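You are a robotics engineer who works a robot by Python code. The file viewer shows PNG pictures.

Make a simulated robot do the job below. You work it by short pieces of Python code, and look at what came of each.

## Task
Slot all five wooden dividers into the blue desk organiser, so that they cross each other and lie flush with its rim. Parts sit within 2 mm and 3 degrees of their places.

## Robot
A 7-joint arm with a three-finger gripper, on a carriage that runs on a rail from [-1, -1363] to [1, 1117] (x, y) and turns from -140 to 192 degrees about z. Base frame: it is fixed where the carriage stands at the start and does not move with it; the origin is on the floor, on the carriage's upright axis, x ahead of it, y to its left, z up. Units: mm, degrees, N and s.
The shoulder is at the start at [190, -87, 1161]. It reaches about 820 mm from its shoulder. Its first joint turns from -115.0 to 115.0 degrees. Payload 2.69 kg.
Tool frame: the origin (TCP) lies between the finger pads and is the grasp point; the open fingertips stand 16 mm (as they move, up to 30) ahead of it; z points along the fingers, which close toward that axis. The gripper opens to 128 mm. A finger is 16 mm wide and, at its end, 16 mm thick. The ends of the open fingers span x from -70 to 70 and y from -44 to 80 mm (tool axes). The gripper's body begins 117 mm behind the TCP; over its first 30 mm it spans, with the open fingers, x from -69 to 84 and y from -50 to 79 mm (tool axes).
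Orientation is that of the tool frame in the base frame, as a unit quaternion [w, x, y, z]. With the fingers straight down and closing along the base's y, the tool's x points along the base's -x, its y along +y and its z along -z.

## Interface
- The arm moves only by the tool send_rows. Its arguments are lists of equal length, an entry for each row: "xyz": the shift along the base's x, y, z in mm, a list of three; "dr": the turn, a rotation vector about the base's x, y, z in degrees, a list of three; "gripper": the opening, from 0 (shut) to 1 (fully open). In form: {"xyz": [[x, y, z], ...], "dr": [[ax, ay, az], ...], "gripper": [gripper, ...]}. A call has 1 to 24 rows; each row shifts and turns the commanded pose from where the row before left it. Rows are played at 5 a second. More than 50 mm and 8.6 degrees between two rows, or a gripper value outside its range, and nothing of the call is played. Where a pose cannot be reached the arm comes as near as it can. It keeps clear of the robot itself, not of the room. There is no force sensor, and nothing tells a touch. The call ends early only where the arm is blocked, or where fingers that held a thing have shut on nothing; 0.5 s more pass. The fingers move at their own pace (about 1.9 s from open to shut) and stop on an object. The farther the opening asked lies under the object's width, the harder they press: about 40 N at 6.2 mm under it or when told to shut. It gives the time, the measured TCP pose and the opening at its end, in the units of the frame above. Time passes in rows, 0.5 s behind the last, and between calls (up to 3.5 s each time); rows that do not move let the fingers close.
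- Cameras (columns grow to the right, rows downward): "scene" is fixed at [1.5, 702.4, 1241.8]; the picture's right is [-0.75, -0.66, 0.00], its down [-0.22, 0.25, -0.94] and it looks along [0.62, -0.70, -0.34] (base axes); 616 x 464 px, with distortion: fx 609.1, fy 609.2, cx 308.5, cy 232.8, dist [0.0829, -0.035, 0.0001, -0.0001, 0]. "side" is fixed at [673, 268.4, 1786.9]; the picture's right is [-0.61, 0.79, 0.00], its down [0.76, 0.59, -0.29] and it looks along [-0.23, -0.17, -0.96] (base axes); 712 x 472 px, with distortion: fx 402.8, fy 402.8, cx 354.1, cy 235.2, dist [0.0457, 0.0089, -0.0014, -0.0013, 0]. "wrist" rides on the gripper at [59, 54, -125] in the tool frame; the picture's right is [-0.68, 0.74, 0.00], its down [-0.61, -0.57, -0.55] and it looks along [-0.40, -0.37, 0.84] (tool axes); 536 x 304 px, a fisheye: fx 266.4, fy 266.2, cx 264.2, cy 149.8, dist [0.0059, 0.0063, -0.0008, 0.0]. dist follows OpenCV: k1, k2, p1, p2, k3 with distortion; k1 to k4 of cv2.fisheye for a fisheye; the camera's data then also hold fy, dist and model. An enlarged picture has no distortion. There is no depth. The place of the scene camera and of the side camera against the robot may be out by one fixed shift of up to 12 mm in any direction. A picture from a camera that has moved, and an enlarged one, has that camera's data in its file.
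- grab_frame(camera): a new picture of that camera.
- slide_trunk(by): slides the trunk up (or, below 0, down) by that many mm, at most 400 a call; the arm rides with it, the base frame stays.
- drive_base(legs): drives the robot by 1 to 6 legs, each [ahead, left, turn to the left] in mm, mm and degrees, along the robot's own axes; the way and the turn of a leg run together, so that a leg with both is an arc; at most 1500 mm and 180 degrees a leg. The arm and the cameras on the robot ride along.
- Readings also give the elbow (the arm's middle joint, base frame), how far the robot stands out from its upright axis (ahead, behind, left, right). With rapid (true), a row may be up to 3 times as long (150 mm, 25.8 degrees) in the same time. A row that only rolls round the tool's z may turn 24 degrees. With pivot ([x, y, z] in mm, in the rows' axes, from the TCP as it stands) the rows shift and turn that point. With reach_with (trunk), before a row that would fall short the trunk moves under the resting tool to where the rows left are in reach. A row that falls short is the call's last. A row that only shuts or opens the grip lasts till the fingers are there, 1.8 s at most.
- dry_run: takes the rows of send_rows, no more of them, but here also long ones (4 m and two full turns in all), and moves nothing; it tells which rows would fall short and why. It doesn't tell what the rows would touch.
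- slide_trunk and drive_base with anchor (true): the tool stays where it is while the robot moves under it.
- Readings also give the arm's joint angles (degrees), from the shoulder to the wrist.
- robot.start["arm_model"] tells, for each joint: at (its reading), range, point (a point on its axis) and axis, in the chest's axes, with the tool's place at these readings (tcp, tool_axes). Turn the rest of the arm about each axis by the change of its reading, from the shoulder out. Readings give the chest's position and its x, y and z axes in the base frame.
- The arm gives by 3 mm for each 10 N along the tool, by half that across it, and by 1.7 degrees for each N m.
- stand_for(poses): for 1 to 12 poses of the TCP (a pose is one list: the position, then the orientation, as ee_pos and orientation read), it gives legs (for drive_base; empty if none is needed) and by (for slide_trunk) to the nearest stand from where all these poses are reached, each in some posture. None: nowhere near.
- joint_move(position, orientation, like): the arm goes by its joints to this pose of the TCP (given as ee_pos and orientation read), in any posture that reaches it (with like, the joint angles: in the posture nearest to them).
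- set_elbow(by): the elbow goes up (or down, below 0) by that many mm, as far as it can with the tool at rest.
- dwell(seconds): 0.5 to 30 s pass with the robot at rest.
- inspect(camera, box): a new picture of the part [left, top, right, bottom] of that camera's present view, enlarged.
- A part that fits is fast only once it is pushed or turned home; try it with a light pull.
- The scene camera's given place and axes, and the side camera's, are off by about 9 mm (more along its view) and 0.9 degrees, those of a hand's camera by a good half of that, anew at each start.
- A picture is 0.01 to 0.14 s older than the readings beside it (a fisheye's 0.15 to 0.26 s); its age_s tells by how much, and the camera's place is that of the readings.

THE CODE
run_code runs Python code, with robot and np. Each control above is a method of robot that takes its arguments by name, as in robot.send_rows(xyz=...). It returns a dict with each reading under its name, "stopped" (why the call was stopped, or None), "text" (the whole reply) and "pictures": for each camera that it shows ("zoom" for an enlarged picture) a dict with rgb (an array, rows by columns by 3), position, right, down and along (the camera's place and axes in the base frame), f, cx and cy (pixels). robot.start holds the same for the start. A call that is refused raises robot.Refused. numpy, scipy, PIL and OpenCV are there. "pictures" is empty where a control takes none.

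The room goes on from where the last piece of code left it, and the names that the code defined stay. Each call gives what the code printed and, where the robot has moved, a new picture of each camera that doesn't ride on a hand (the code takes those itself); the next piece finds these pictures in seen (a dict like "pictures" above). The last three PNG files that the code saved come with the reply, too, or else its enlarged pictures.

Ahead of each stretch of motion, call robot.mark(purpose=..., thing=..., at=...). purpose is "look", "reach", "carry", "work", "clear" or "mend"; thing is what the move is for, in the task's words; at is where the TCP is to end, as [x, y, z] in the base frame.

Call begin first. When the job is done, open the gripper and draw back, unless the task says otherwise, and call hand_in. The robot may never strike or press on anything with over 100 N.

Request:
begin()

```text
The code runs in /workdir/runs/start0.
time: 0.0
ee_pos: [524.1, -275.1, 1082.8]
orientation: [0.0, 0.0, 1.0, 0.0]
grip_width: 128.1
joint angles: [33.8, -4.4, 25.4, 88.4, -22.1, 78.2, -51.5]
elbow: [326.1, -162.7, 1426.1]
trunk travel left (down, up): [-798.0, 192.0]
robot x, y, heading: [1.8, 1.9, -0.2]
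stands out: [604.0, 218.0, 1327.0, 1573.0]
chest position: [-0.3, 0.3, 1180.6]
chest axes: [[1.0, 0.0, 0.0], [0.0, 1.0, 0.0], [0.0, 0.0, 1.0]]
at 0 s; pictures: scene, side
```

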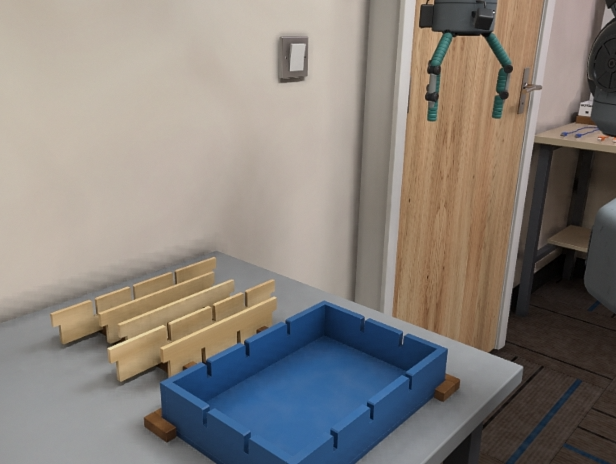

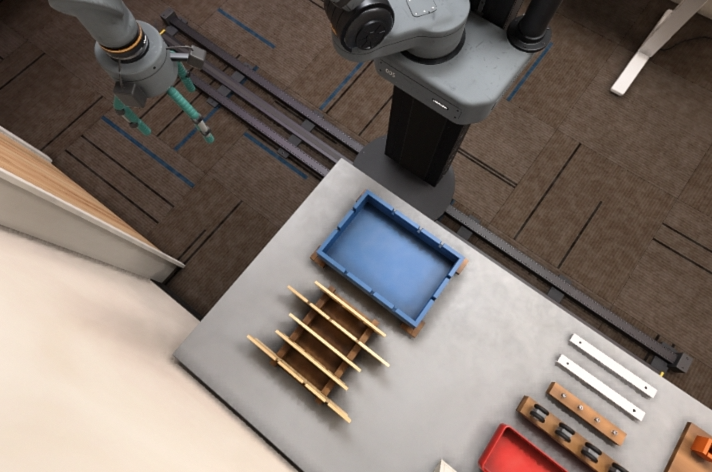

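```python
import numpy as np, cv2, json
from PIL import Image
print({k:v for k,v in robot.start.items() if k not in('pictures',)})
for k,p in robot.start['pictures'].items():
    print(k,{a:b for a,b in p.items() if a!='rgb'})
z1=robot.inspect(camera='scene',box=[30,230,300,410])
z2=robot.inspect(camera='scene',box=[130,280,480,464])
z3=robot.inspect(camera='side',box=[230,260,410,440])
for z in (z1,z2,z3):
    p=z['pictures']['zoom']; print(p['rgb'].shape,{a:b for a,b in p.items() if a!='rgb'})
```

```text
{'stopped': None, 'text': 'time: 0.0\nee_pos: [524.1, -275.1, 1082.8]\norientation: [0.0, 0.0, 1.0, 0.0]\ngrip_width: 128.1\njoint angles: [33.8, -4.4, 25.4, 88.4, -22.1, 78.2, -51.5]\nelbow: [326.1, -162.7, 1426.1]\ntrunk travel left (down, up): [-798.0, 192.0]\nrobot x, y, heading: [1.8, 1.9, -0.2]\nstands out: [604.0, 218.0, 1327.0, 1573.0]\nchest position: [-0.3, 0.3, 1180.6]\nchest axes: [[1.0, 0.0, 0.0], [0.0, 1.0, 0.0], [0.0, 0.0, 1.0]]', 'time': 0.0, 'ee_pos': [524.1, -275.1, 1082.8], 'orientation': [0.0, 0.0, 1.0, 0.0], 'grip_width': 128.1, 'joint angles': [33.8, -4.4, 25.4, 88.4, -22.1, 78.2, -51.5], 'elbow': [326.1, -162.7, 1426.1], 'trunk travel left (down, up)': [-798.0, 192.0], 'robot x, y, heading': [1.8, 1.9, -0.2], 'stands out': [604.0, 218.0, 1327.0, 1573.0], 'chest position': [-0.3, 0.3, 1180.6], 'chest axes': [[1.0, 0.0, 0.0], [0.0, 1.0, 0.0], [0.0, 0.0, 1.0]], 'arm_model': {'at': [33.84, -4.42, 25.43, 88.37, -22.07, 78.16, -51.5], 'range': [[-112.0, 112.0], [-135.0, 135.0], [-18.0, 155.0], [2.0, 147.0], [-164.0, 164.0], [-164.0, 164.0], [-172.0, 172.0]], 'point': [[60.0, 0.0, -100.0], [190.4, -87.4, -20.0], [190.4, -87.4, 0.0], [325.5, -163.6, 244.3], [397.3, -204.1, 246.3], [523.6, -275.3, 182.3], [523.6, -275.3, 112.3]], 'axis': [[0.0, 0.0, -1.0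], [0.0, 0.0, -1.0], [0.4912, 0.871, 0.0], [0.4912, 0.871, 0.0], [0.7969, -0.4494, -0.4036], [0.6784, 0.5387, -0.4996], [0.0006, 0.0003, -1.0]], 'slides': [False, False, False, False, False, False, False], 'tcp': [523.8, -275.2, -97.7], 'tool_axes': [[-1.0, 0.0007, -0.0006], [0.0007, 1.0, 0.0003], [0.0006, 0.0003, -1.0]]}}
scene {'position': array([   1.5,  702.4, 1241.8]), 'right': array([-0.749 , -0.6626,  0.    ]), 'down': array([-0.2241,  0.2533, -0.9411]), 'along': array([ 0.6235, -0.7049, -0.3382]), 'f': 609.1, 'cx': 308.5, 'cy': 232.8, 'fy': 609.2, 'dist': array([ 0.0829, -0.035 ,  0.0001, -0.0001,  0.    ]), 'model': 'radial', 'age_s': 0.05}
wrist {'position': array([ 466.1, -219.8, 1208.2]), 'right': array([0.676 , 0.737 , 0.0019]), 'down': array([ 0.6159, -0.5663,  0.5477]), 'along': array([ 0.4047, -0.3691, -0.8367]), 'f': 266.4, 'cx': 264.2, 'cy': 149.8, 'fy': 266.2, 'dist': array([ 0.0059,  0.0063, -0.0008,  0.    ]), 'model': 'fisheye', 'age_s': 0.178}
side {'position': array([ 673. ,  268.4, 1786.9]), 'right': array([-0.6107,  0.7918,  0.    ]), 'down': array([ 0.7588,  0.5852, -0.286 ]), 'along': array([-0.2264, -0.1746, -0.9582]), 'f': 402.8, 'cx': 354.1, 'cy': 235.2, 'fy': 402.8, 'dist': array([ 0.0457,  0.0089, -0.0014, -0.0013,  0.    ]), 'model': 'radial', 'age_s': 0.037}
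(462, 616, 3) {'position': array([   1.5,  702.4, 1241.8]), 'right': array([-0.749 , -0.6626,  0.    ]), 'down': array([-0.2241,  0.2533, -0.9411]), 'along': array([ 0.6235, -0.7049, -0.3382]), 'f': 1411.4, 'cx': 635.5, 'cy': 30.2, 'age_s': 0.05}
(462, 616, 3) {'position': array([   1.5,  702.4, 1241.8]), 'right': array([-0.749 , -0.6626,  0.    ]), 'down': array([-0.2241,  0.2533, -0.9411]), 'along': array([ 0.6235, -0.7049, -0.3382]), 'f': 1079.4, 'cx': 313.9, 'cy': 51.9, 'age_s': 0.05}
(475, 712, 3) {'position': array([ 673. ,  268.4, 1786.9]), 'right': array([-0.6107,  0.7918,  0.    ]), 'down': array([ 0.7588,  0.5852, -0.286 ]), 'along': array([-0.2264, -0.1746, -0.9582]), 'f': 1074.4, 'cx': 445.9, 'cy': -66.1, 'age_s': 0.037}
at 0 s; pictures: 002_zoom.png, 003_zoom.png, 004_zoom.png
```

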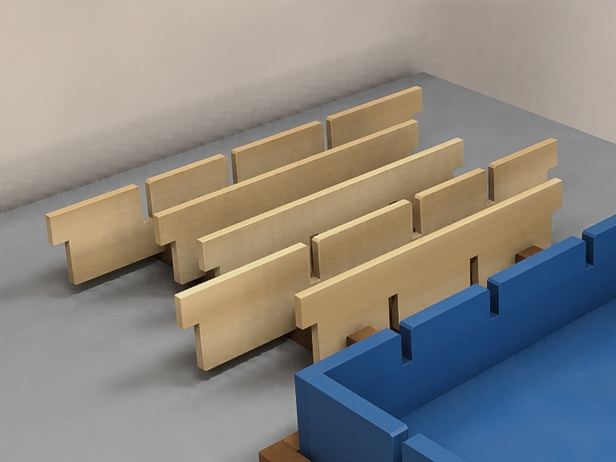

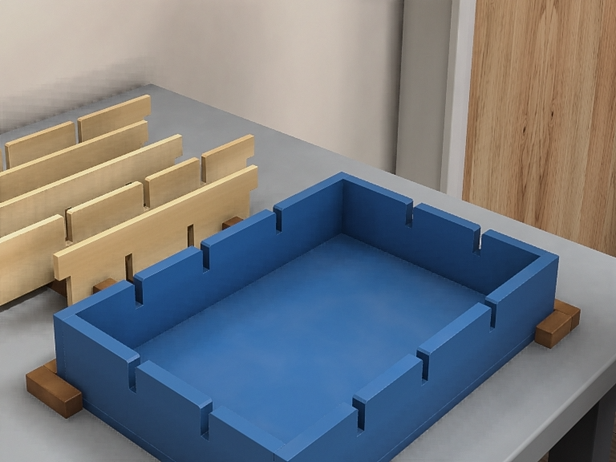

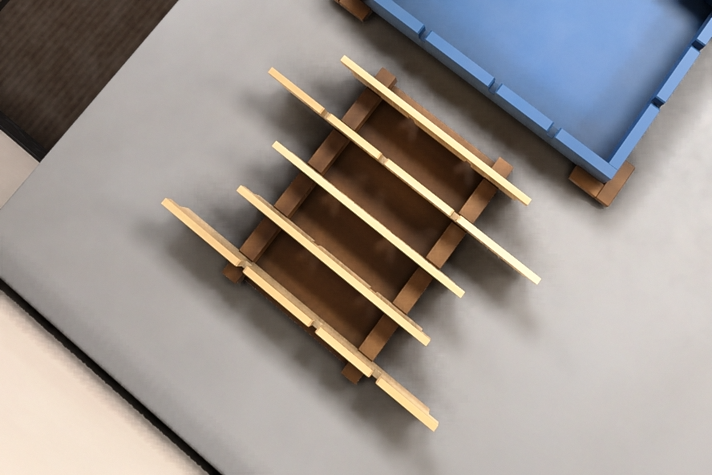

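```python
import pickle
P={}
def zoom(name,cam,box):
    r=robot.inspect(camera=cam,box=box); p=r['pictures']['zoom']; P[name]=p
    Image.fromarray(p['rgb']).save(name+'.png'); return p
def grab(name,cam):
    r=robot.grab_frame(camera=cam); p=r['pictures'][cam]; P[name]=p; p['ee_pos']=r.get('ee_pos'); p['orientation']=r.get('orientation')
    Image.fromarray(p['rgb']).save(name+'.png'); return p
P['sc_rack']=z1['pictures']['zoom'];P['sc_box']=z2['pictures']['zoom'];P['sd_rack']=z3['pictures']['zoom']
p=zoom('sd_box','side',[300,180,480,345])
p=zoom('sc_hand','scene',[400,0,540,130])
p=grab('w0','wrist')
print({a:b for a,b in p.items() if a!='rgb'})
```

```text
{'position': array([ 466.1, -219.8, 1208.2]), 'right': array([0.676 , 0.737 , 0.0019]), 'down': array([ 0.6159, -0.5663,  0.5477]), 'along': array([ 0.4047, -0.3691, -0.8367]), 'f': 266.4, 'cx': 264.2, 'cy': 149.8, 'fy': 266.2, 'dist': array([ 0.0059,  0.0063, -0.0008,  0.    ]), 'model': 'fisheye', 'age_s': 0.178, 'ee_pos': None, 'orientation': None}
at 0 s; pictures: sd_box.png, sc_hand.png, w0.png
```

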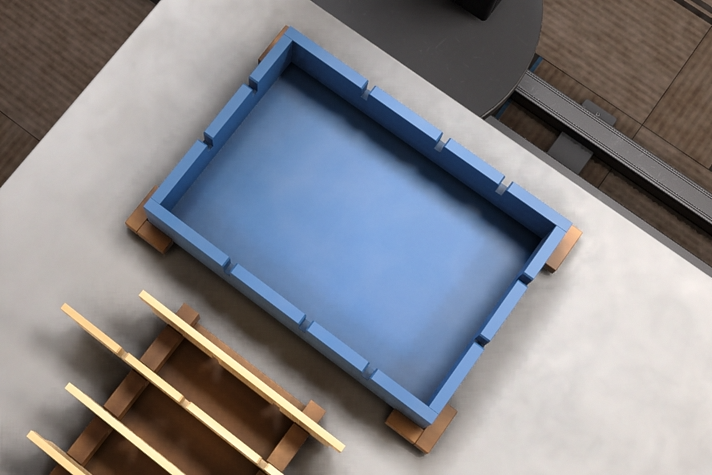

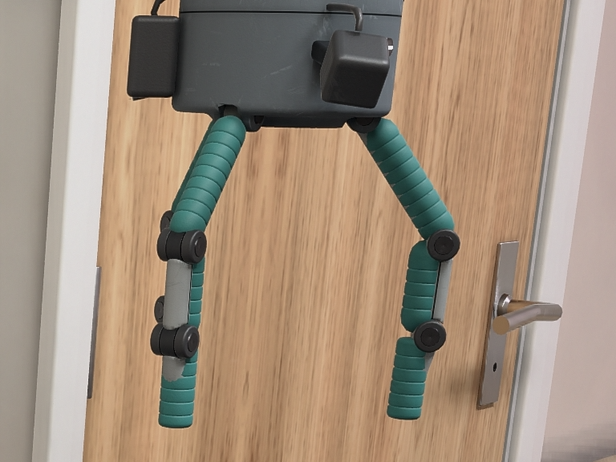

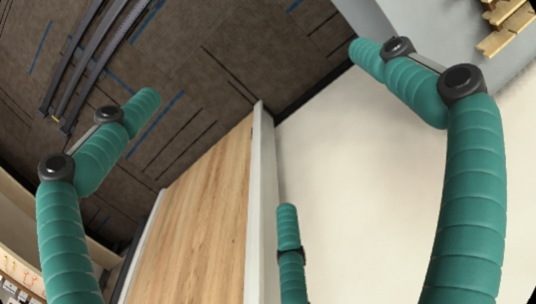

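```python
def mosaic(name,cam,box,tile,F=None):
    tw,th=tile
    nx=int(np.ceil((box[2]-box[0])/(tw*0.9))); ny=int(np.ceil((box[3]-box[1])/(th*0.9)))
    xs=np.linspace(box[0],box[2]-tw,nx) if nx>1 else [box[0]]; ys=np.linspace(box[1],box[3]-th,ny) if ny>1 else [box[1]]
    T=[]
    for y in ys:
        for x in xs:
            T.append(robot.inspect(camera=cam,box=[int(x),int(y),int(x)+tw,int(y)+th])['pictures']['zoom'])
    if F is None: F=float(np.median([t['f'] for t in T]))
    ext=np.array([[(-t['cx'])/t['f'],(-t['cy'])/t['f'],(t['rgb'].shape[1]-1-t['cx'])/t['f'],(t['rgb'].shape[0]-1-t['cy'])/t['f']] for t in T])*F
    x0,y0=np.floor(ext[:,:2].min(0)); x1,y1=np.ceil(ext[:,2:].max(0))
    W,H=int(x1-x0),int(y1-y0)
    acc=np.zeros((H,W,3),np.float32); wt=np.zeros((H,W),np.float32)
    for t in T:
        assert np.allclose(t['along'],T[0]['along'])
        s=F/t['f']; M=np.array([[s,0,-t['cx']*s-x0],[0,s,-t['cy']*s-y0]])
        h,w=t['rgb'].shape[:2]
        m=np.minimum(np.minimum(np.arange(w),np.arange(w)[::-1])[None],np.minimum(np.arange(h),np.arange(h)[::-1])[:,None]).astype(np.float32)
        mw=cv2.warpAffine(m,M,(W,H)); acc+=cv2.warpAffine(t['rgb'].astype(np.float32),M,(W,H),flags=cv2.INTER_CUBIC,borderMode=cv2.BORDER_REPLICATE)*mw[...,None]; wt+=mw
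    p=dict(T[0]); p.update(rgb=np.clip(acc/np.maximum(wt,1e-6)[...,None],0,255).astype(np.uint8),f=F,cx=-x0,cy=-y0)
    P[name]=p; return p
p=mosaic('SC0','scene',[20,235,540,464],(100,75)); print(p['rgb'].shape,p['f'],p['cx'],p['cy'])
p=mosaic('SD0','side',[230,170,490,440],(117,78)); print(p['rgb'].shape,p['f'],p['cx'],p['cy'])
Image.fromarray(P['SC0']['rgb'][:, :1700]).save('a.png')
Image.fromarray(P['SC0']['rgb'][300:, 700:2700]).save('b.png')
Image.fromarray(P['SD0']['rgb']).save('c.png')
```

```text
(1406, 3186, 3) 3771.5 1764.0 -13.0
(1638, 1581, 3) 2456.2 755.0 398.0
at 0 s; pictures: a.png, b.png, c.png
```

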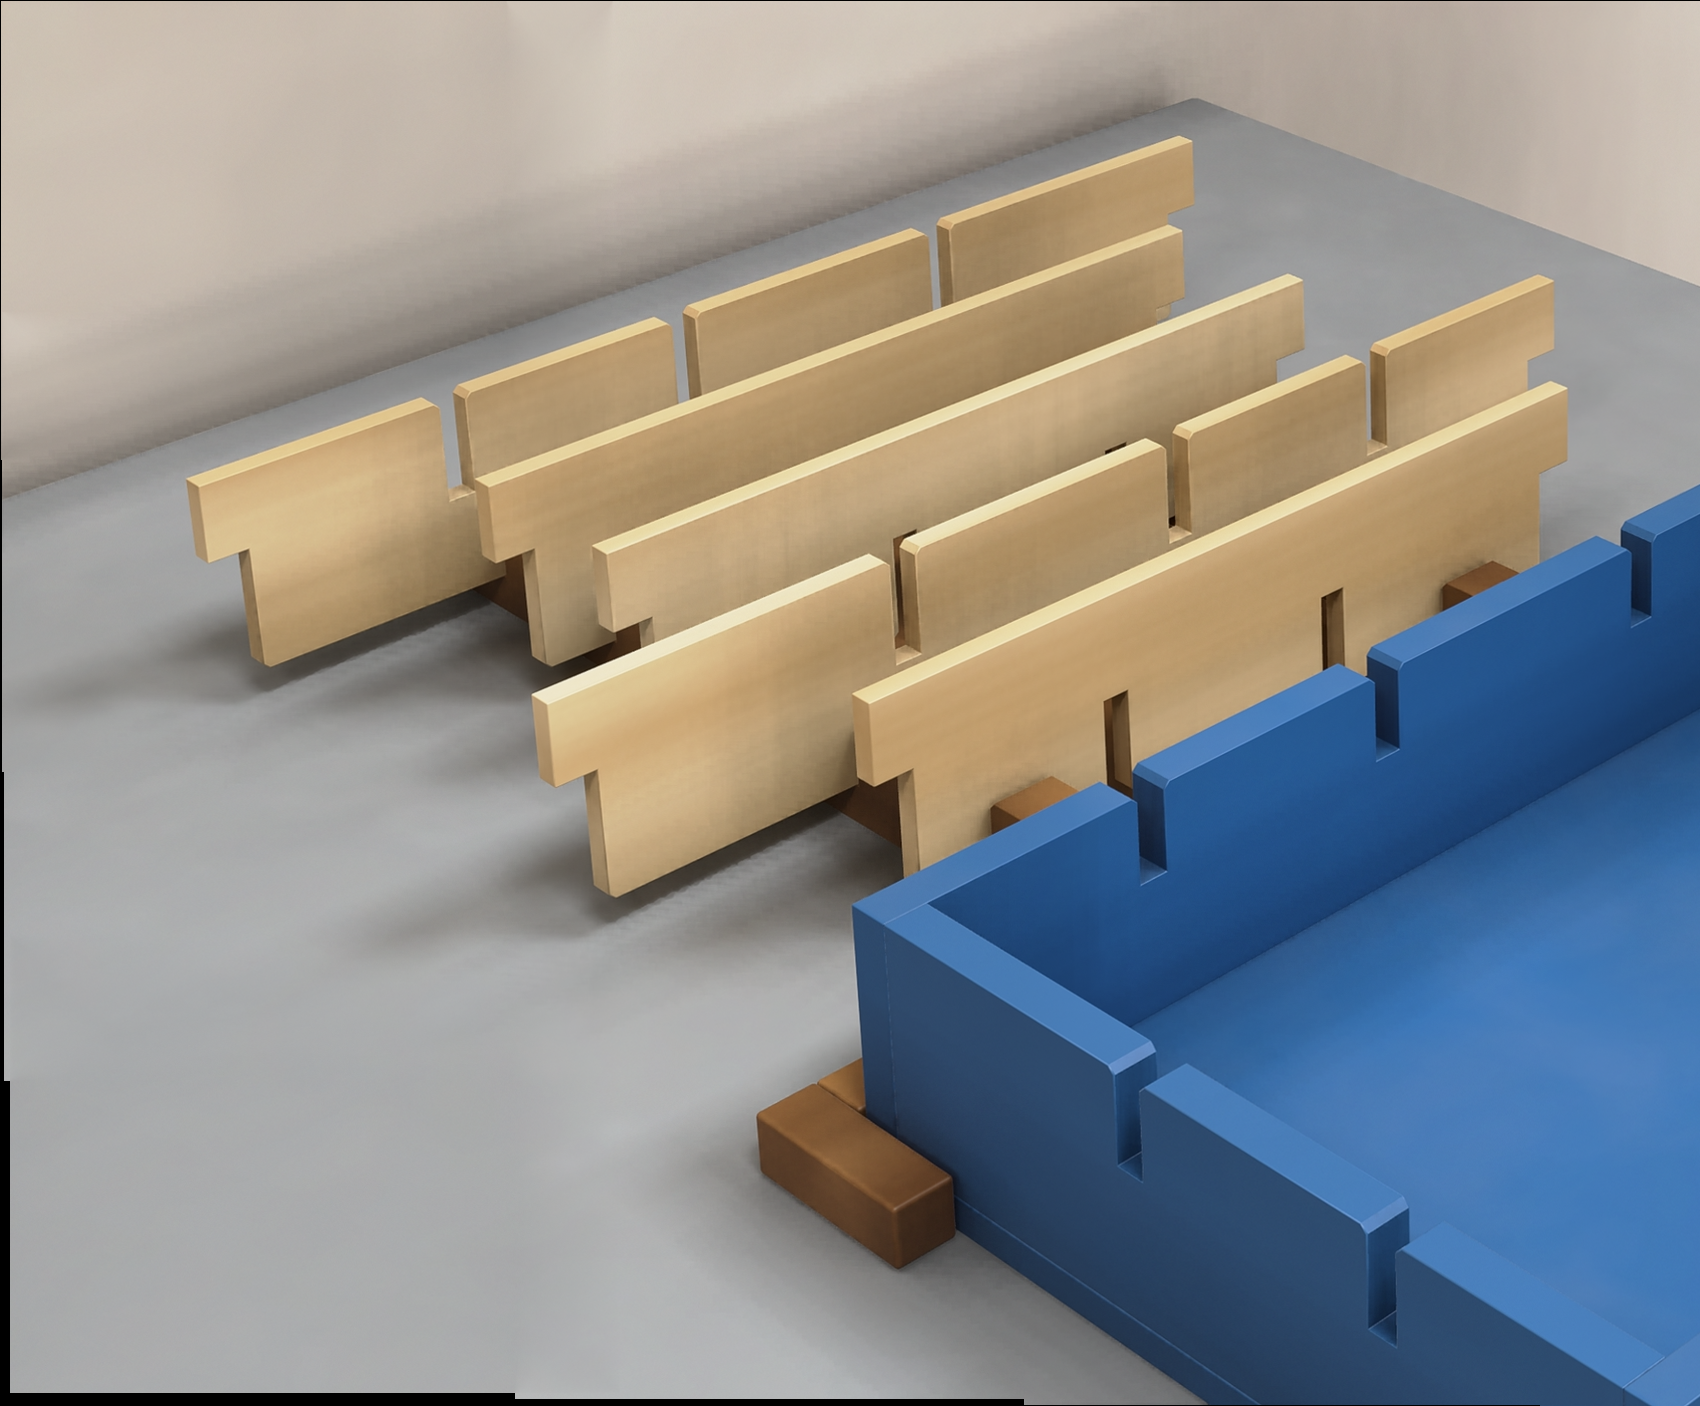

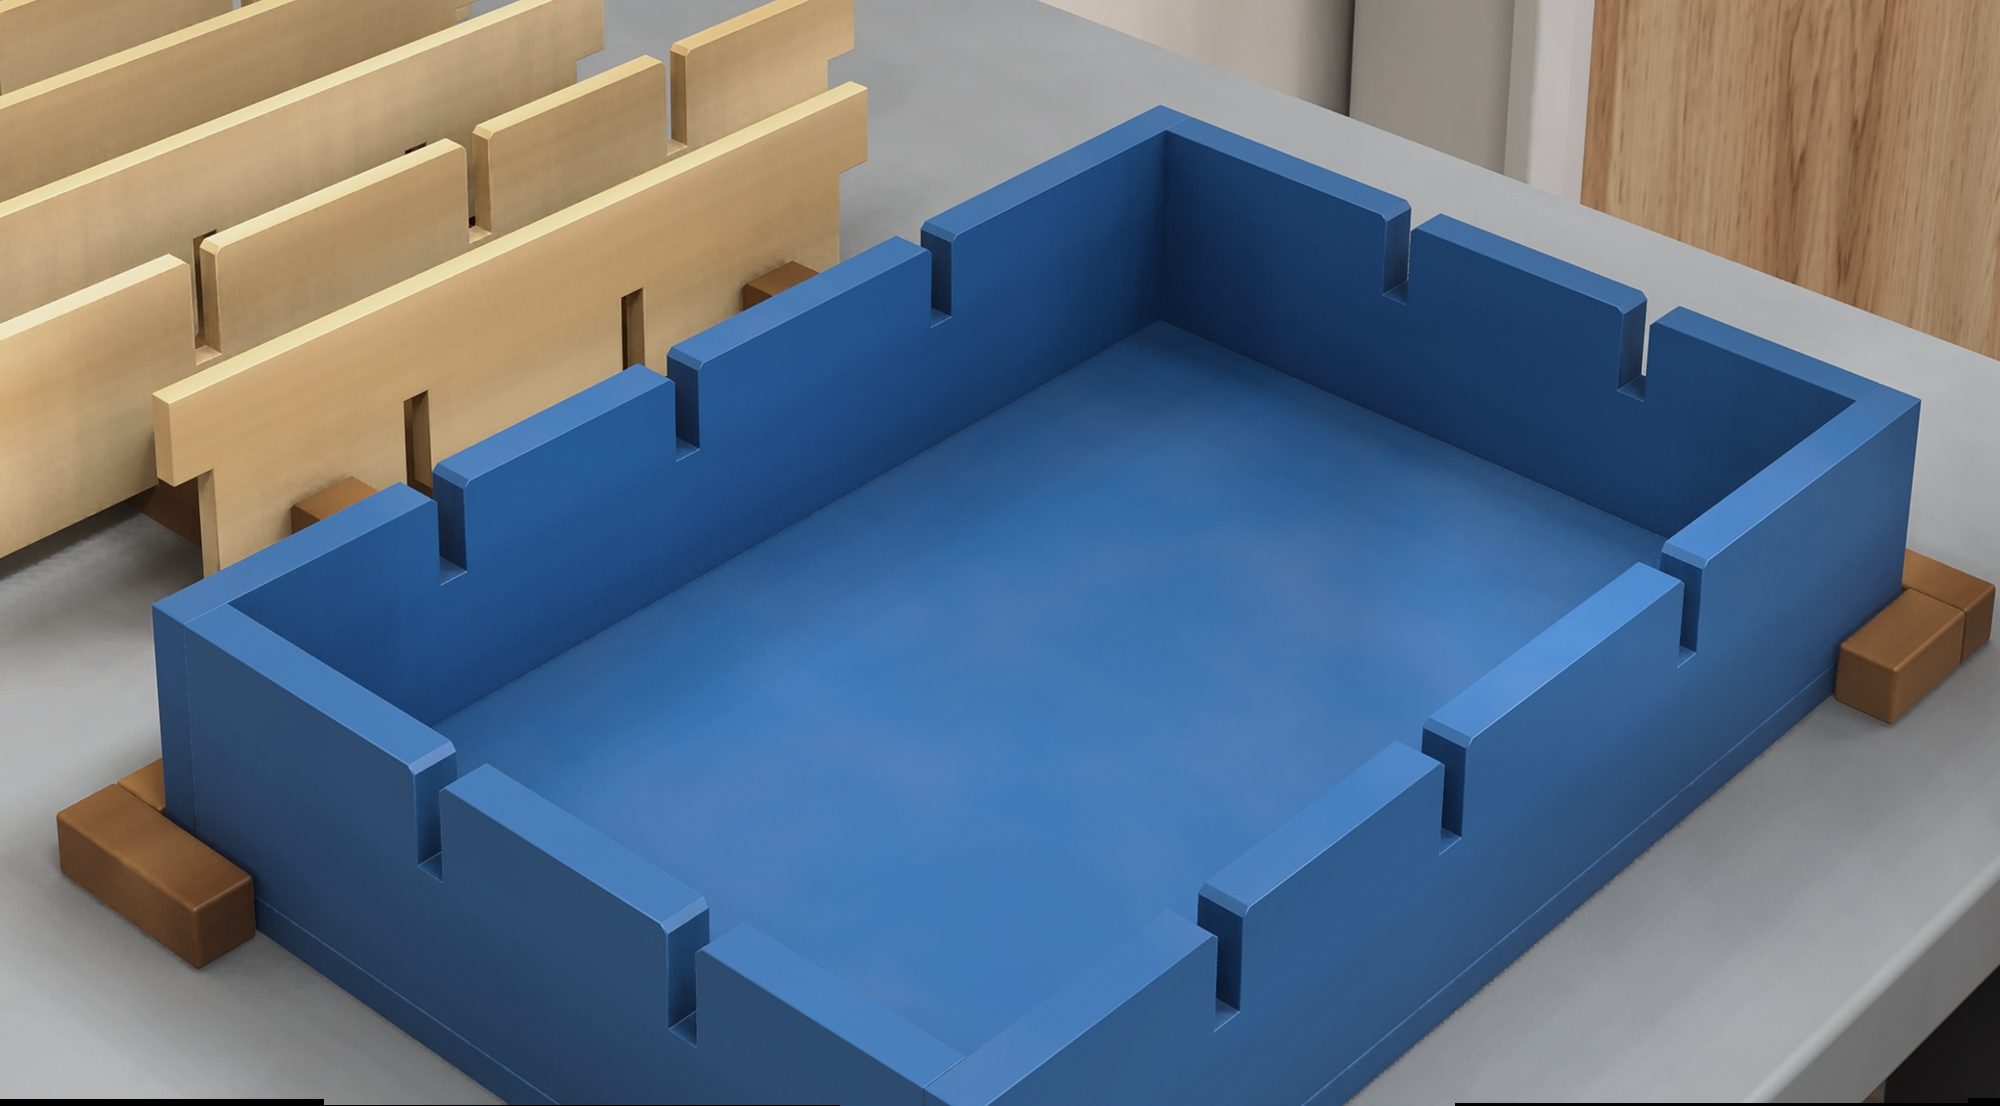

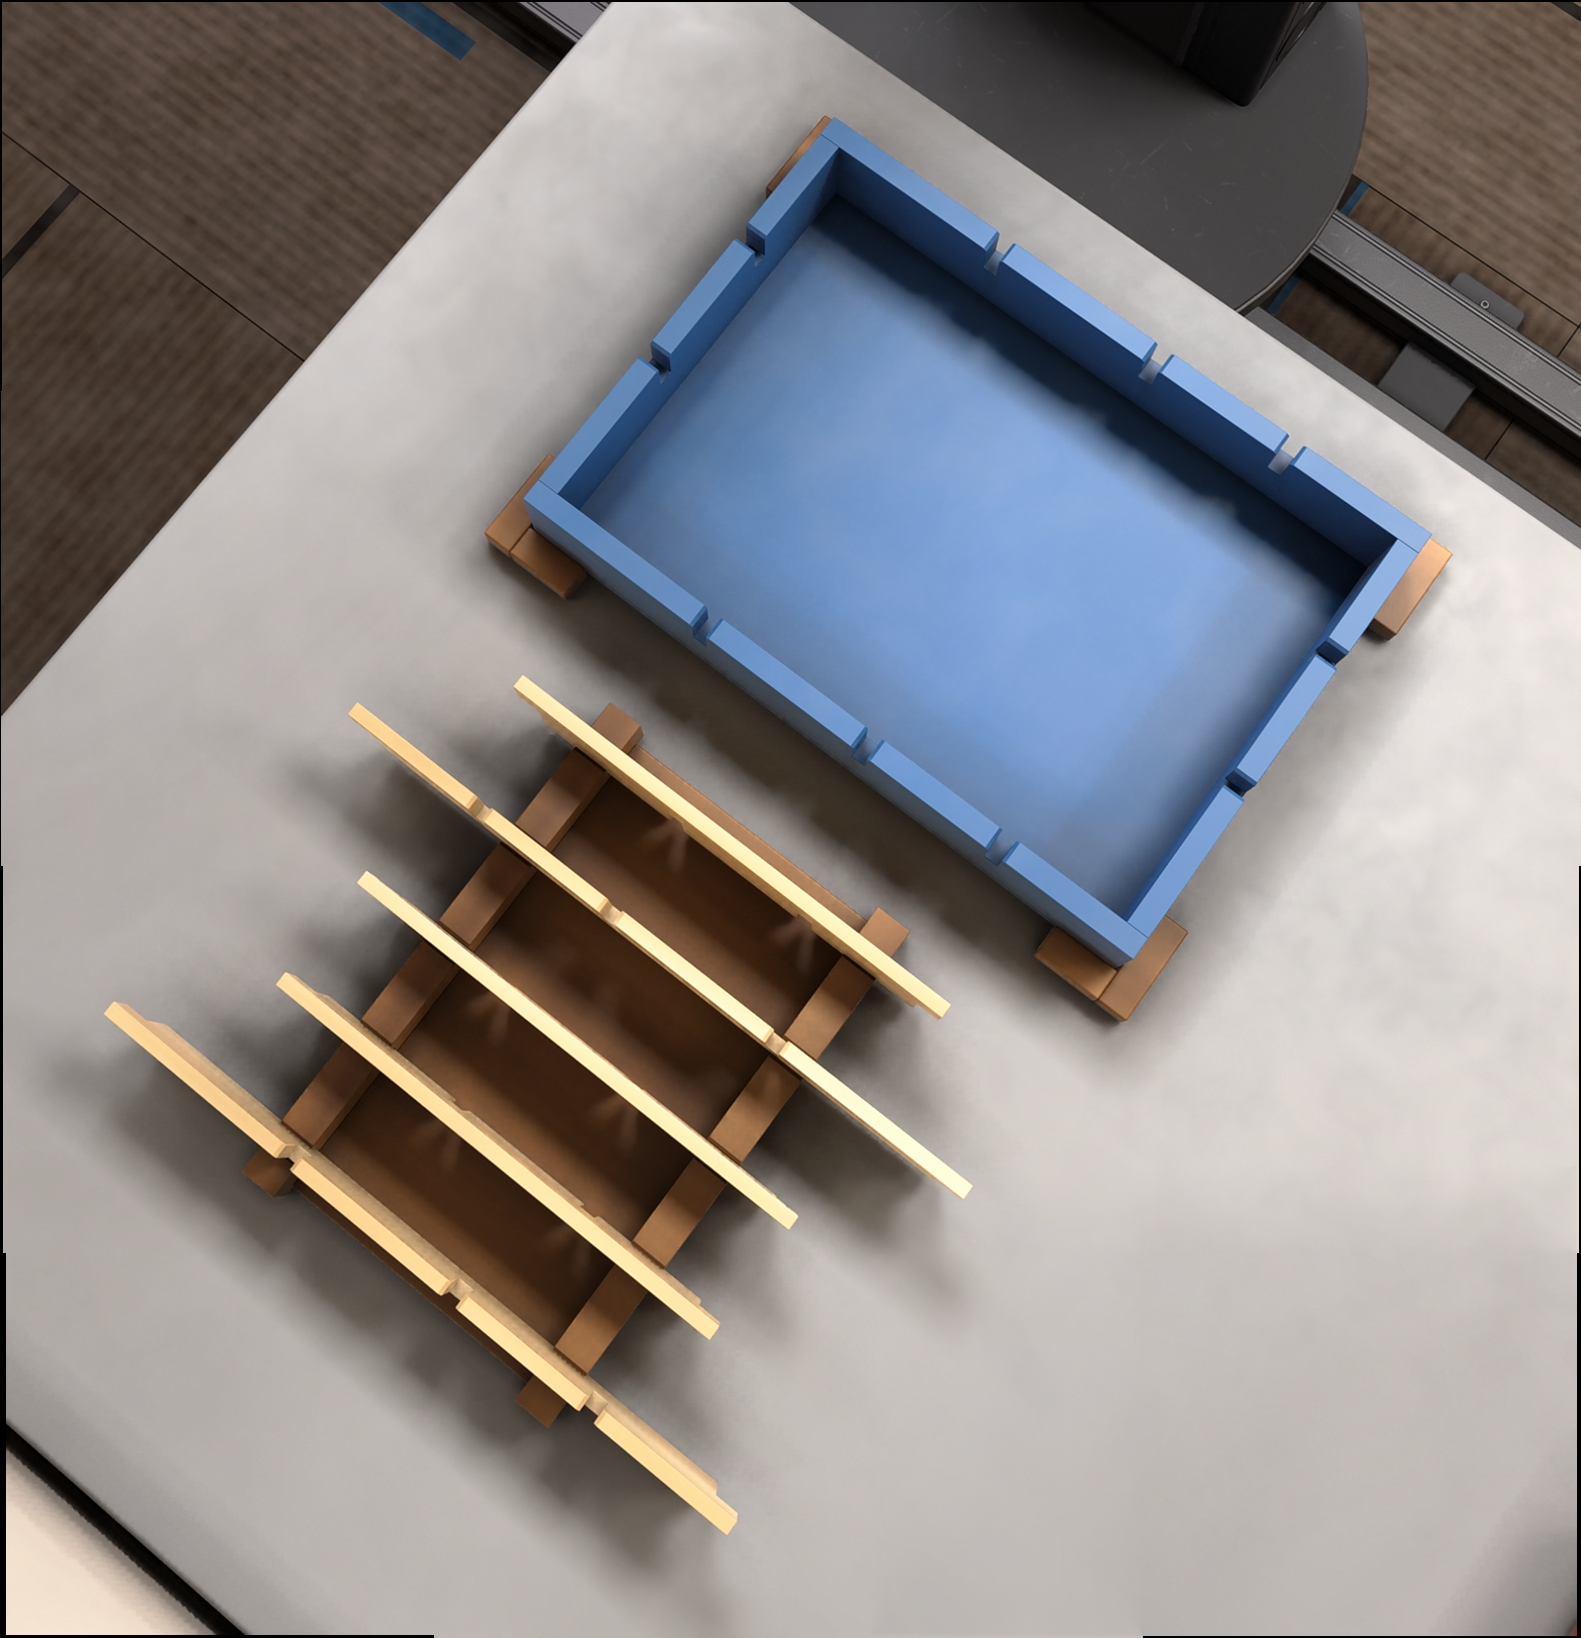

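```python
from scipy.spatial.transform import Rotation as Rot
from scipy.optimize import least_squares
np.set_printoptions(precision=2,suppress=True,linewidth=160)
def camR(p):
    R=np.array([p['right'],p['down'],p['along']]).T
    U,_,Vt=np.linalg.svd(R); return U@Vt
def ray(p,uv,R=None,C=None):
    R=camR(p) if R is None else R; C=np.array(p['position']) if C is None else C
    d=R@np.array([(uv[0]-p['cx'])/p['f'],(uv[1]-p['cy'])/p['f'],1]); return C,d/np.linalg.norm(d)
def tri(rays):
    A=sum(np.eye(3)-np.outer(d,d) for c,d in rays); b=sum((np.eye(3)-np.outer(d,d))@c for c,d in rays)
    X=np.linalg.solve(A,b); return X,[np.linalg.norm(np.cross(X-c,d)) for c,d in rays]
pts={'A':((852,906),(1133,958)),'B':((1861,405),(525,497)),'C':((2621,701),(835,117)),
'Ai':((929,903),(1127,919)),'Bi':((1865,430),(557,493)),'Ci':((2556,701),(839,148)),
'd1+b':((852,692),(940,1019)),'d1+f':((868,703),(950,1007)),'d1-b':((1551,381),(514,687)),'d1-f':((1567,389),(523,676)),
'd2+b':((532,694),(964,1199)),'d2+f':((548,704),(972,1188)),'d2-b':((1538,275),(349,713)),'d2-f':((1553,281),(357,703)),
'd3+b':((593,546),(789,1229)),'d3+f':((608,555),(798,1218)),'d3-b':((1288,274),(357,882)),'d3-f':((1303,281),(366,871)),
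'd4+b':((475,479),(710,1339)),'d4+f':((490,487),(719,1328)),'d4-b':((1168,225),(277,984)),'d4-f':((1182,231),(286,973)),
'd5+b':((187,478),(727,1535)),'d5+f':((200,486),(736,1523)),'d5-b':((1179,136),(104,1014)),'d5-f':((1192,141),(113,1003))}
X0={}
for k,(a,b) in pts.items():
    X,e=tri([ray(P['SC0'],a),ray(P['SD0'],b)]); X0[k]=X; print(k,X,np.round(e,1))
print(np.linalg.norm(X0['A']-X0['B']),np.linalg.norm(X0['C']-X0['B']))
p=mosaic('SCh0','scene',[405,0,535,135],(100,75)); Image.fromarray(p['rgb']).save('a.png')
p=mosaic('SDh0','side',[80,10,230,155],(117,78)); Image.fromarray(p['rgb']).save('b.png')
```

```text
A [538.92 348.89 832.68] [6.3 6.3]
B [539.71  50.1  829.52] [5.2 5.2]
C [330.67  47.29 826.13] [4.2 4.2]
Ai [528.53 338.65 832.89] [6.3 6.3]
Bi [530.59  59.23 829.09] [5.3 5.3]
Ci [340.87  57.14 826.43] [4.1 4.1]
d1+b [601.79 303.88 835.1 ] [6. 6.]
d1+f [595.92 304.19 834.9 ] [5.9 5.9]
d1-b [602.03  95.99 832.51] [5.2 5.2]
d1-f [596.49  95.96 832.09] [5.2 5.2]
d2+b [648.29 349.71 836.52] [6.6 6.6]
d2+f [643.22 349.52 836.  ] [6.3 6.3]
d2-b [649.58  51.9  832.6 ] [5.7 5.7]
d2-f [644.57  51.59 832.22] [5.5 5.5]
d3+b [696.06 305.1  836.37] [6.7 6.7]
d3+f [690.83 305.07 835.92] [6.3 6.3]
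d3-b [697.31  97.03 833.71] [6. 6.]
d3-f [691.94  96.82 833.19] [5.8 5.8]
d4+b [743.6  305.73 837.16] [7.1 7.1]
d4+f [738.45 305.59 836.74] [6.6 6.6]
d4-b [744.71  97.97 834.45] [6.1 6.1]
d4-f [739.47  97.76 834.08] [5.9 5.9]
d5+b [791.04 350.89 838.37] [7.4 7.4]
d5+f [785.91 350.77 838.  ] [7.1 7.1]
d5-b [792.81  53.53 834.2 ] [6.1 6.1]
d5-f [787.67  53.29 833.93] [5.9 5.9]
298.8092329596038 209.08544136588606
at 0 s; pictures: a.png, b.png
```

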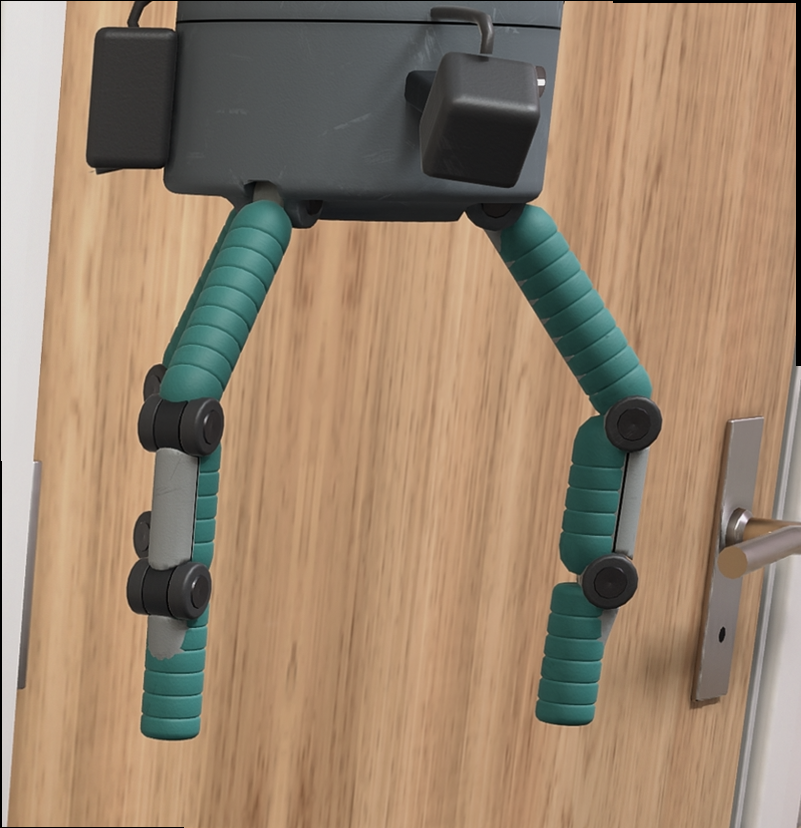

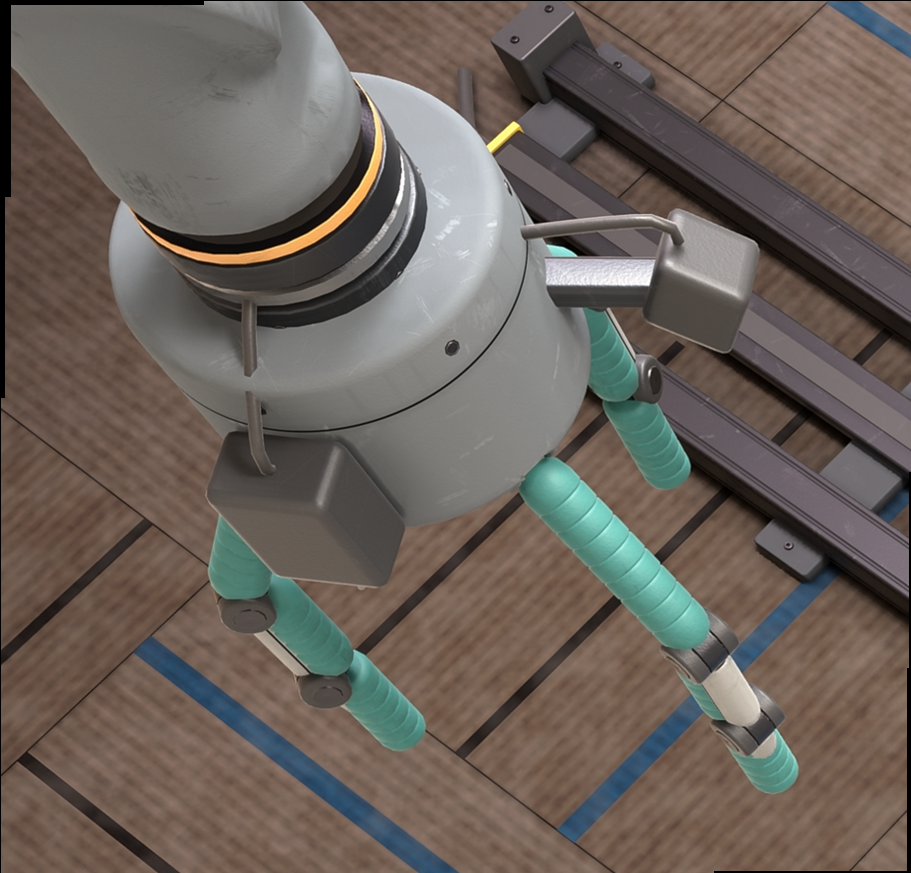

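```python
lib=r'''
import numpy as np, cv2
from scipy.spatial.transform import Rotation as Rot
from scipy.optimize import least_squares
from scipy import ndimage
from PIL import Image
def rv(r): return Rot.from_rotvec(np.radians(r)).as_matrix()
def Rz(a): return rv([0,0,a])
def q2R(q): return Rot.from_quat([q[1],q[2],q[3],q[0]]).as_matrix()
def R2q(R):
    q=Rot.from_matrix(R).as_quat(); return [q[3],q[0],q[1],q[2]]
def camR(p):
    R=np.array([p['right'],p['down'],p['along']]).T
    U,_,Vt=np.linalg.svd(R); return U@Vt
def campose(p,th):
    if 'R0' not in p: p['R0']=camR(p)
    R=p['R0']; C=np.array(p['position'],float); d=th['cam_'+p['cam']]
    R2=R@rv(d[3:6]); C2=C+R@d[:3]
    if p['cam']=='wrist' and ('n_'+p['st']) in th:
        n=th['n_'+p['st']]; Rn=rv(n[3:]); R2=Rn@R2; C2=p['tcp']+Rn@(C2-p['tcp'])+n[:3]
    return R2,C2
def proj(p,th,X,pose=None):
    R,C=campose(p,th) if pose is None else pose
    Y=(np.atleast_2d(X)-C)@R
    return np.c_[Y[:,0]/Y[:,2]*p['f']+p['cx'],Y[:,1]/Y[:,2]*p['f']+p['cy']]
# prisms: profile in (s,z); axis 'y' means that s runs along local y, thickness along local x
def slotted_top(L,slots,w,d,c,cz):
    pr=[(-L/2,0)]
    for s in slots: pr+=[(s-w/2-c,0),(s-w/2,-cz),(s-w/2,-d),(s+w/2,-d),(s+w/2,-cz),(s+w/2+c,0)]
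    return pr+[(L/2,0)]
def prism(pr,axis,a,b): return dict(pr=np.array(pr,float),axis=axis,a=a,b=b)
def box_prisms(th):
    Lx,Ly,w,sw,sd,c,H,HH=th['bdim']; out=[]
    for sg in(-1,1):
        a,b=sorted([sg*Lx/2,sg*(Lx/2-w)]); out.append(prism(slotted_top(Ly,th['sy'],sw,sd,c,c)+[(Ly/2,-HH),(-Ly/2,-HH)],'y',a,b))
    for sg in(-1,1):
        a,b=sorted([sg*Ly/2,sg*(Ly/2-w)]); out.append(prism(slotted_top(Lx,th['sx'],sw,sd,c,c)+[(Lx/2,-HH),(-Lx/2,-HH)],'x',a,b))
    out.append(prism([(-Ly/2+w,-H),(Ly/2-w,-H),(Ly/2-w,-HH),(-Ly/2+w,-HH)],'y',-Lx/2+w,Lx/2-w))
    return out
KIND={'d1':'s','d2':'l','d3':'s','d4':'s','d5':'l'}
def div_prisms(th,k):
    Ll,Ls,t,h,e,a,sw,sdl,sds,c=th['ddim']
    if KIND[k]=='l':
        L=Ll; pr=slotted_top(L,th['sy'],sw,sdl,c,c)+[(L/2,-e),(L/2-a,-e),(L/2-a,-h+c),(L/2-a-c,-h),(-L/2+a+c,-h),(-L/2+a,-h+c),(-L/2+a,-e),(-L/2,-e)]
    else:
        L=Ls; pr=[(-L/2,0),(L/2,0),(L/2,-e),(L/2-a,-e),(L/2-a,-h+c),(L/2-a-c,-h)]
        for s in th['sx'][::-1]: pr+=[(s+sw/2+c,-h),(s+sw/2,-h+c),(s+sw/2,-sds),(s-sw/2,-sds),(s-sw/2,-h+c),(s-sw/2-c,-h)]
        pr+=[(-L/2+a+c,-h),(-L/2+a,-h+c),(-L/2+a,-e),(-L/2,-e)]
    return [prism(pr,'y',-t/2,t/2)]
def prisms(th,o): return box_prisms(th) if o.startswith('box') else div_prisms(th,o[:2])
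def edges(prs):
    E=[]
    for q in prs:
        pr=q['pr']; n=len(pr)
        f=(lambda v:np.c_[np.full(n,v),pr]) if q['axis']=='y' else (lambda v:np.c_[pr[:,0],np.full(n,v),pr[:,1]])
        A,B=f(q['a']),f(q['b'])
        E+=[np.stack([A,np.roll(A,-1,0)],1),np.stack([B,np.roll(B,-1,0)],1),np.stack([A,B],1)]
    return np.concatenate(E)
def opose(th,o):
    v=th[o]; return rv([v[3],v[4],0])@Rz(v[5]),v[:3]
def wedges(th,o):
    R,T=opose(th,o); return edges(prisms(th,o))@R.T+T
def inpoly(pr,s,z):
    ins=np.zeros(s.shape,bool)
    for (x1,y1),(x2,y2) in zip(pr,np.roll(pr,-1,0)):
        if y1==y2: continue
        ins^=((y1>z)!=(y2>z))&(s<(x2-x1)*(z-y1)/(y2-y1)+x1)
    return ins
def visible(th,objs,C,X,eps=0.6):
    vis=np.ones(len(X),bool)
    for o in objs:
        R,T=opose(th,o); c=(C-T)@R; x=(X-T)@R; d=c-x; Ln=np.linalg.norm(d,axis=1); d=d/Ln[:,None]
        for q in prisms(th,o):
            i,j=(0,1) if q['axis']=='y' else (1,0)
            n=9 if q['b']-q['a']<20 else 120
            for v in np.linspace(q['a']+0.02,q['b']-0.02,n):
                with np.errstate(all='ignore'): t=(v-x[:,i])/d[:,i]
                vis&=~((t>eps)&(t<Ln)&inpoly(q['pr'],x[:,j]+t*d[:,j],x[:,2]+t*d[:,2]))
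            for t in (0.7,1.5,3,6,12,25):
                y=x+t*d; vis&=~((y[:,i]>q['a']+1e-4)&(y[:,i]<q['b']-1e-4)&inpoly(q['pr'],y[:,j],y[:,2]))
    return vis
def samples(p,th,o,step=3.,margin=1.0):
    E=wedges(th,o); I=[];Tt=[]
    for i,(a,b) in enumerate(E):
        L=np.linalg.norm(b-a)
        if L<2*margin+0.5: continue
        n=max(3,int((L-2*margin)/(step if L>25 else step/2))); t=np.linspace(margin/L,1-margin/L,n); I+=[i]*n; Tt+=list(t)
    I=np.array(I);Tt=np.array(Tt); X=E[I,0]+Tt[:,None]*(E[I,1]-E[I,0])
    R,C=campose(p,th); uv=proj(p,th,X); H,W=p['rgb'].shape[:2]
    ok=(((X-C)@R)[:,2]>30)&(uv[:,0]>12)&(uv[:,1]>12)&(uv[:,0]<W-12)&(uv[:,1]<H-12)
    I,Tt,X,uv=I[ok],Tt[ok],X[ok],uv[ok]
    ok=visible(th,p['objs'],C,X)
    if 'mask' in p: ok&=~p['mask'][uv[:,1].astype(int),uv[:,0].astype(int)]
    I,Tt,X,uv=I[ok],Tt[ok],X[ok],uv[ok]
    D=E[I,1]-E[I,0]; D/=np.linalg.norm(D,axis=1)[:,None]
    tg=proj(p,th,X+0.1*D)-uv if len(X) else uv; tg/=np.linalg.norm(tg,axis=1)[:,None]+1e-12
    return I,Tt,uv,tg
def search(p,uv,tg,rng,thr=2.5):
    if 'sm' not in p: p['sm']=cv2.GaussianBlur(p['rgb'].astype(np.float32),(0,0),0.8)
    nr=np.c_[-tg[:,1],tg[:,0]]; s=np.arange(-rng-1,rng+1.01,0.25); prof=0
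    for k in(-2,-1,0,1,2):
        G=uv[:,None]+k*tg[:,None]+s[None,:,None]*nr[:,None]
        prof=prof+cv2.remap(p['sm'],G[...,0].astype(np.float32),G[...,1].astype(np.float32),cv2.INTER_CUBIC)/5
    g=np.linalg.norm(prof[:,4:]-prof[:,:-4],axis=2); s=s[2:-2]
    pk=(g[:,1:-1]>=g[:,:-2])&(g[:,1:-1]>g[:,2:])
    sc=np.where(pk,g[:,1:-1]*np.exp(-0.5*(s[1:-1]/(0.7*rng))**2),0); j=sc.argmax(1)+1; r=np.arange(len(j))
    a,b,c=g[r,j-1],g[r,j],g[r,j+1]; off=s[j]+0.25*np.clip(0.5*(a-c)/(a-2*b+c-1e-9),-1,1)
    ok=(sc.max(1)>0)&(b>thr)&(b>0.3*g.max(1))
    return uv+off[:,None]*nr,nr,ok,b
def measure(P,th,views,rng,only=None):
    M=[]
    for v in views:
        p=P[v]
        for o in p['objs']:
            if only is not None and o not in only: continue
            I,Tt,uv,tg=samples(p,th,o)
            if len(I)==0: continue
            q,nr,ok,b=search(p,uv,tg,rng)
            if ok.sum(): M.append(dict(v=v,o=o,I=I[ok],t=Tt[ok],q=q[ok],n=nr[ok]))
    return M
def eres(P,th,M):
    Ec={};Cc={};out=[]
    for m in M:
        if m['o'] not in Ec: Ec[m['o']]=wedges(th,m['o'])
        if m['v'] not in Cc: Cc[m['v']]=campose(P[m['v']],th)
        E=Ec[m['o']]; X=E[m['I'],0]+m['t'][:,None]*(E[m['I'],1]-E[m['I'],0])
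        out.append(((proj(P[m['v']],th,X,Cc[m['v']])-m['q'])*m['n']).sum(1))
    return out
def rob(r,s=0.7): return np.sign(r)*s*np.sqrt(np.log1p((r/s)**2))
def solve(th,free,fun,nfev=15,cov=False):
    idx=[(k,i) for k,ii in free.items() for i in (range(len(th[k])) if ii is None else ii)]
    def put(x):
        t={k:v.copy() for k,v in th.items()}
        for (k,i),v in zip(idx,x): t[k][i]+=v
        return t
    f=lambda x:fun(put(x))
    def jac(x):
        f0=f(x); J=np.empty((len(f0),len(x)))
        for i in range(len(x)):
            y=x.copy(); y[i]+=1e-5; J[:,i]=(f(y)-f0)/1e-5
        return J
    r=least_squares(f,np.zeros(len(idx)),jac=jac,x_scale='jac',max_nfev=nfev)
    t=put(r.x)
    if cov:
        sd=np.sqrt(np.diag(np.linalg.pinv(r.jac.T@r.jac))); S={}
        for (k,i),s in zip(idx,sd): S.setdefault(k,np.zeros(len(th[k])))[i]=s
        return t,S
    return t
def overlay(p,th,fn,crop=None,scale=1,objs=None):
    im=cv2.resize(p['rgb'],None,fx=scale,fy=scale,interpolation=cv2.INTER_CUBIC if scale>=1 else cv2.INTER_AREA).copy()
    for o in (objs or p['objs']):
        I,Tt,uv,tg=samples(p,th,o,1.5,0.2)
        for u in (uv+0.5)*scale-0.5: cv2.circle(im,(int(round(u[0]*16)),int(round(u[1]*16))),10,(255,0,0),-1,cv2.LINE_AA,4)
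    if crop: im=im[int(crop[1]*scale):int(crop[3]*scale),int(crop[0]*scale):int(crop[2]*scale)]
    Image.fromarray(im).save(fn)
'''
open('lib.py','w').write(lib); exec(lib)
for k in('SC0','SCh0'): P[k]['cam']='scene'
for k in('SD0','SDh0'): P[k]['cam']='side'
A=lambda *a:np.array(a,float)
th=dict(cam_scene=np.zeros(6),cam_side=np.zeros(6),cam_wrist=np.zeros(6),
 bdim=A(210,300,10,7,20,1.5,50,55),sy=A(-62,17,82),sx=A(-40,25),ddim=A(299,209,5.6,49,20,11,7,25,25,1.5),
 box=A(435,198,830,0,0,0),d1=A(599,200,834,0,0,0),d2=A(646,200,834,0,0,180),d3=A(694,201,834,0,0,0),d4=A(741,201,834,0,0,0),d5=A(789,202,834,0,0,0))
RT0=q2R([0,0,1,0]); T0=A(524.1,-275.1,1082.8)
def ptlist(th):
    Lx,Ly,w,sw,sd,c,H,HH=th['bdim']; R,T=opose(th,'box'); out=[]
    B=lambda *x:R@A(*x)+T
    for k,x in dict(A=B(Lx/2,Ly/2,0),B=B(Lx/2,-Ly/2,0),C=B(-Lx/2,-Ly/2,0),Ai=B(Lx/2-w,Ly/2-w,0),Bi=B(Lx/2-w,-Ly/2+w,0),Ci=B(-Lx/2+w,-Ly/2+w,0)).items():
        out+=[('SC0',x,pts[k][0]),('SD0',x,pts[k][1])]
    out+=[('SD0',B(-Lx/2,Ly/2,0),(1431,536))]
    o=A(700,300); sy=th['sy']; sx=th['sx']
    for x,L in((Lx/2-w,[((932,327),(951,316)),((677,461),(699,447)),((441,586),(467,571))]),(-Lx/2,[((1678,667),(1696,653)),((1440,854),(1461,837)),((1215,1031),(1240,1012))])):
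        for s,(a,b) in zip(sy,L): out+=[('SC0',B(x,s+sw/2,-sd),o+a),('SC0',B(x,s-sw/2,-sd),o+b)]
    for y,L in((Ly/2,[((668,1028),(697,1046)),((418,863),(443,880))]),(-Ly/2+w,[((1619,389),(1644,400)),((1384,293),(1407,304))])):
        for s,(a,b) in zip(sx,L): out+=[('SC0',B(s+sw/2,y,-sd),o+a),('SC0',B(s-sw/2,y,-sd),o+b)]
    out+=[('SC0',B(Lx/2-w,-Ly/2+w,-H),o+(1160,320))]
    for d in KIND:
        L=th['ddim'][0 if KIND[d]=='l' else 1]; t=th['ddim'][2]; R,T=opose(th,d); f=np.sign(R[0,0])
        for s,sg in(('+',1),('-',-1)):
            for b,bg in(('b',1),('f',-1)):
                x=R@A(f*bg*t/2,f*sg*L/2,0)+T; out+=[('SC0',x,pts[d+s+b][0]),('SD0',x,pts[d+s+b][1])]
    return out
def fpts():
    F=lambda a:RT0@A(72*np.cos(np.radians(a)),72*np.sin(np.radians(a)),15)+T0
    return [('SCh0',F(90),(169,732)),('SCh0',F(-30),(564,718)),('SDh0',F(90),(774,774)),('SDh0',F(-30),(668,470)),('SDh0',F(210),(404,731))]
def campri(t): return np.r_[t['cam_scene']/A(7,7,10,.6,.6,.6),t['cam_side']/A(7,7,10,.6,.6,.6),t['cam_wrist']/A(3,3,5,.35,.35,.35)]
def fun(t):
    return np.concatenate([proj(P[v],t,x)[0]-uv for v,x,uv in ptlist(t)]+[(proj(P[v],t,x)[0]-uv)/4 for v,x,uv in fpts()]+[campri(t)])
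free=dict(cam_scene=None,cam_side=None,bdim=[0,1,2,3,4,6],sy=None,sx=None,ddim=[0,1,2],box=[0,1,2,5],**{d:[0,1,2,5] for d in KIND})
th,S=solve(th,free,fun,30,True)
for k in th: print(k,th[k],S.get(k))
print(fun(th).std(),fun(th)[-28:])
for k in('SC0','SD0'): P[k]['objs']=['box']+list(KIND)
overlay(P['SC0'],th,'a.png',crop=[100,50,1800,1400]); overlay(P['SD0'],th,'b.png')
```

```text
cam_scene [-1.56 16.3   7.02  0.46  0.52 -1.01] [4.51 1.5  5.94 0.03 0.23 0.09]
cam_side [-0.28  7.14  2.91  0.2   0.13 -0.06] [3.72 3.08 4.41 0.16 0.19 0.23]
cam_wrist [0. 0. 0. 0. 0. 0.] None
bdim [209.99 299.98  10.07   6.77  19.93   1.5   51.93  55.  ] [1.15 1.65 0.13 0.11 0.17 0.   0.42 0.  ]
sy [-59.72  20.2   85.28] [0.38 0.2  0.49]
sx [-40.    25.07] [0.26 0.2 ]
ddim [298.51 208.6    5.54  49.    20.    11.     7.    25.    25.     1.5 ] [1.64 1.15 0.12 0.   0.   0.   0.   0.   0.   0.  ]
box [431.08 197.3  819.87   0.     0.     0.32] [2.11 2.63 1.64 0.   0.   0.24]
d1 [595.88 198.1  821.59   0.     0.     0.15] [2.03 2.7  1.65 0.   0.   0.25]
d2 [643.62 198.59 821.65   0.     0.   180.26] [2.08 2.76 1.65 0.   0.   0.24]
d3 [691.63 198.64 821.43   0.     0.     0.3 ] [2.16 2.81 1.67 0.   0.   0.25]
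d4 [739.59 199.12 821.6    0.     0.     0.27] [2.28 2.89 1.68 0.   0.   0.25]
d5 [787.85 199.26 821.58   0.     0.     0.25] [2.42 2.99 1.69 0.   0.   0.25]
0.6577672562453436 [-0.73  0.55 -0.7   0.52  0.3  -0.38  0.45 -0.25 -0.58 -1.06 -0.22  2.33  0.7   0.77  0.87 -1.68 -0.04  1.02  0.29  0.33  0.22 -0.09  0.    0.    0.    0.
  0.    0.  ]
at 0 s; pictures: a.png, b.png
```

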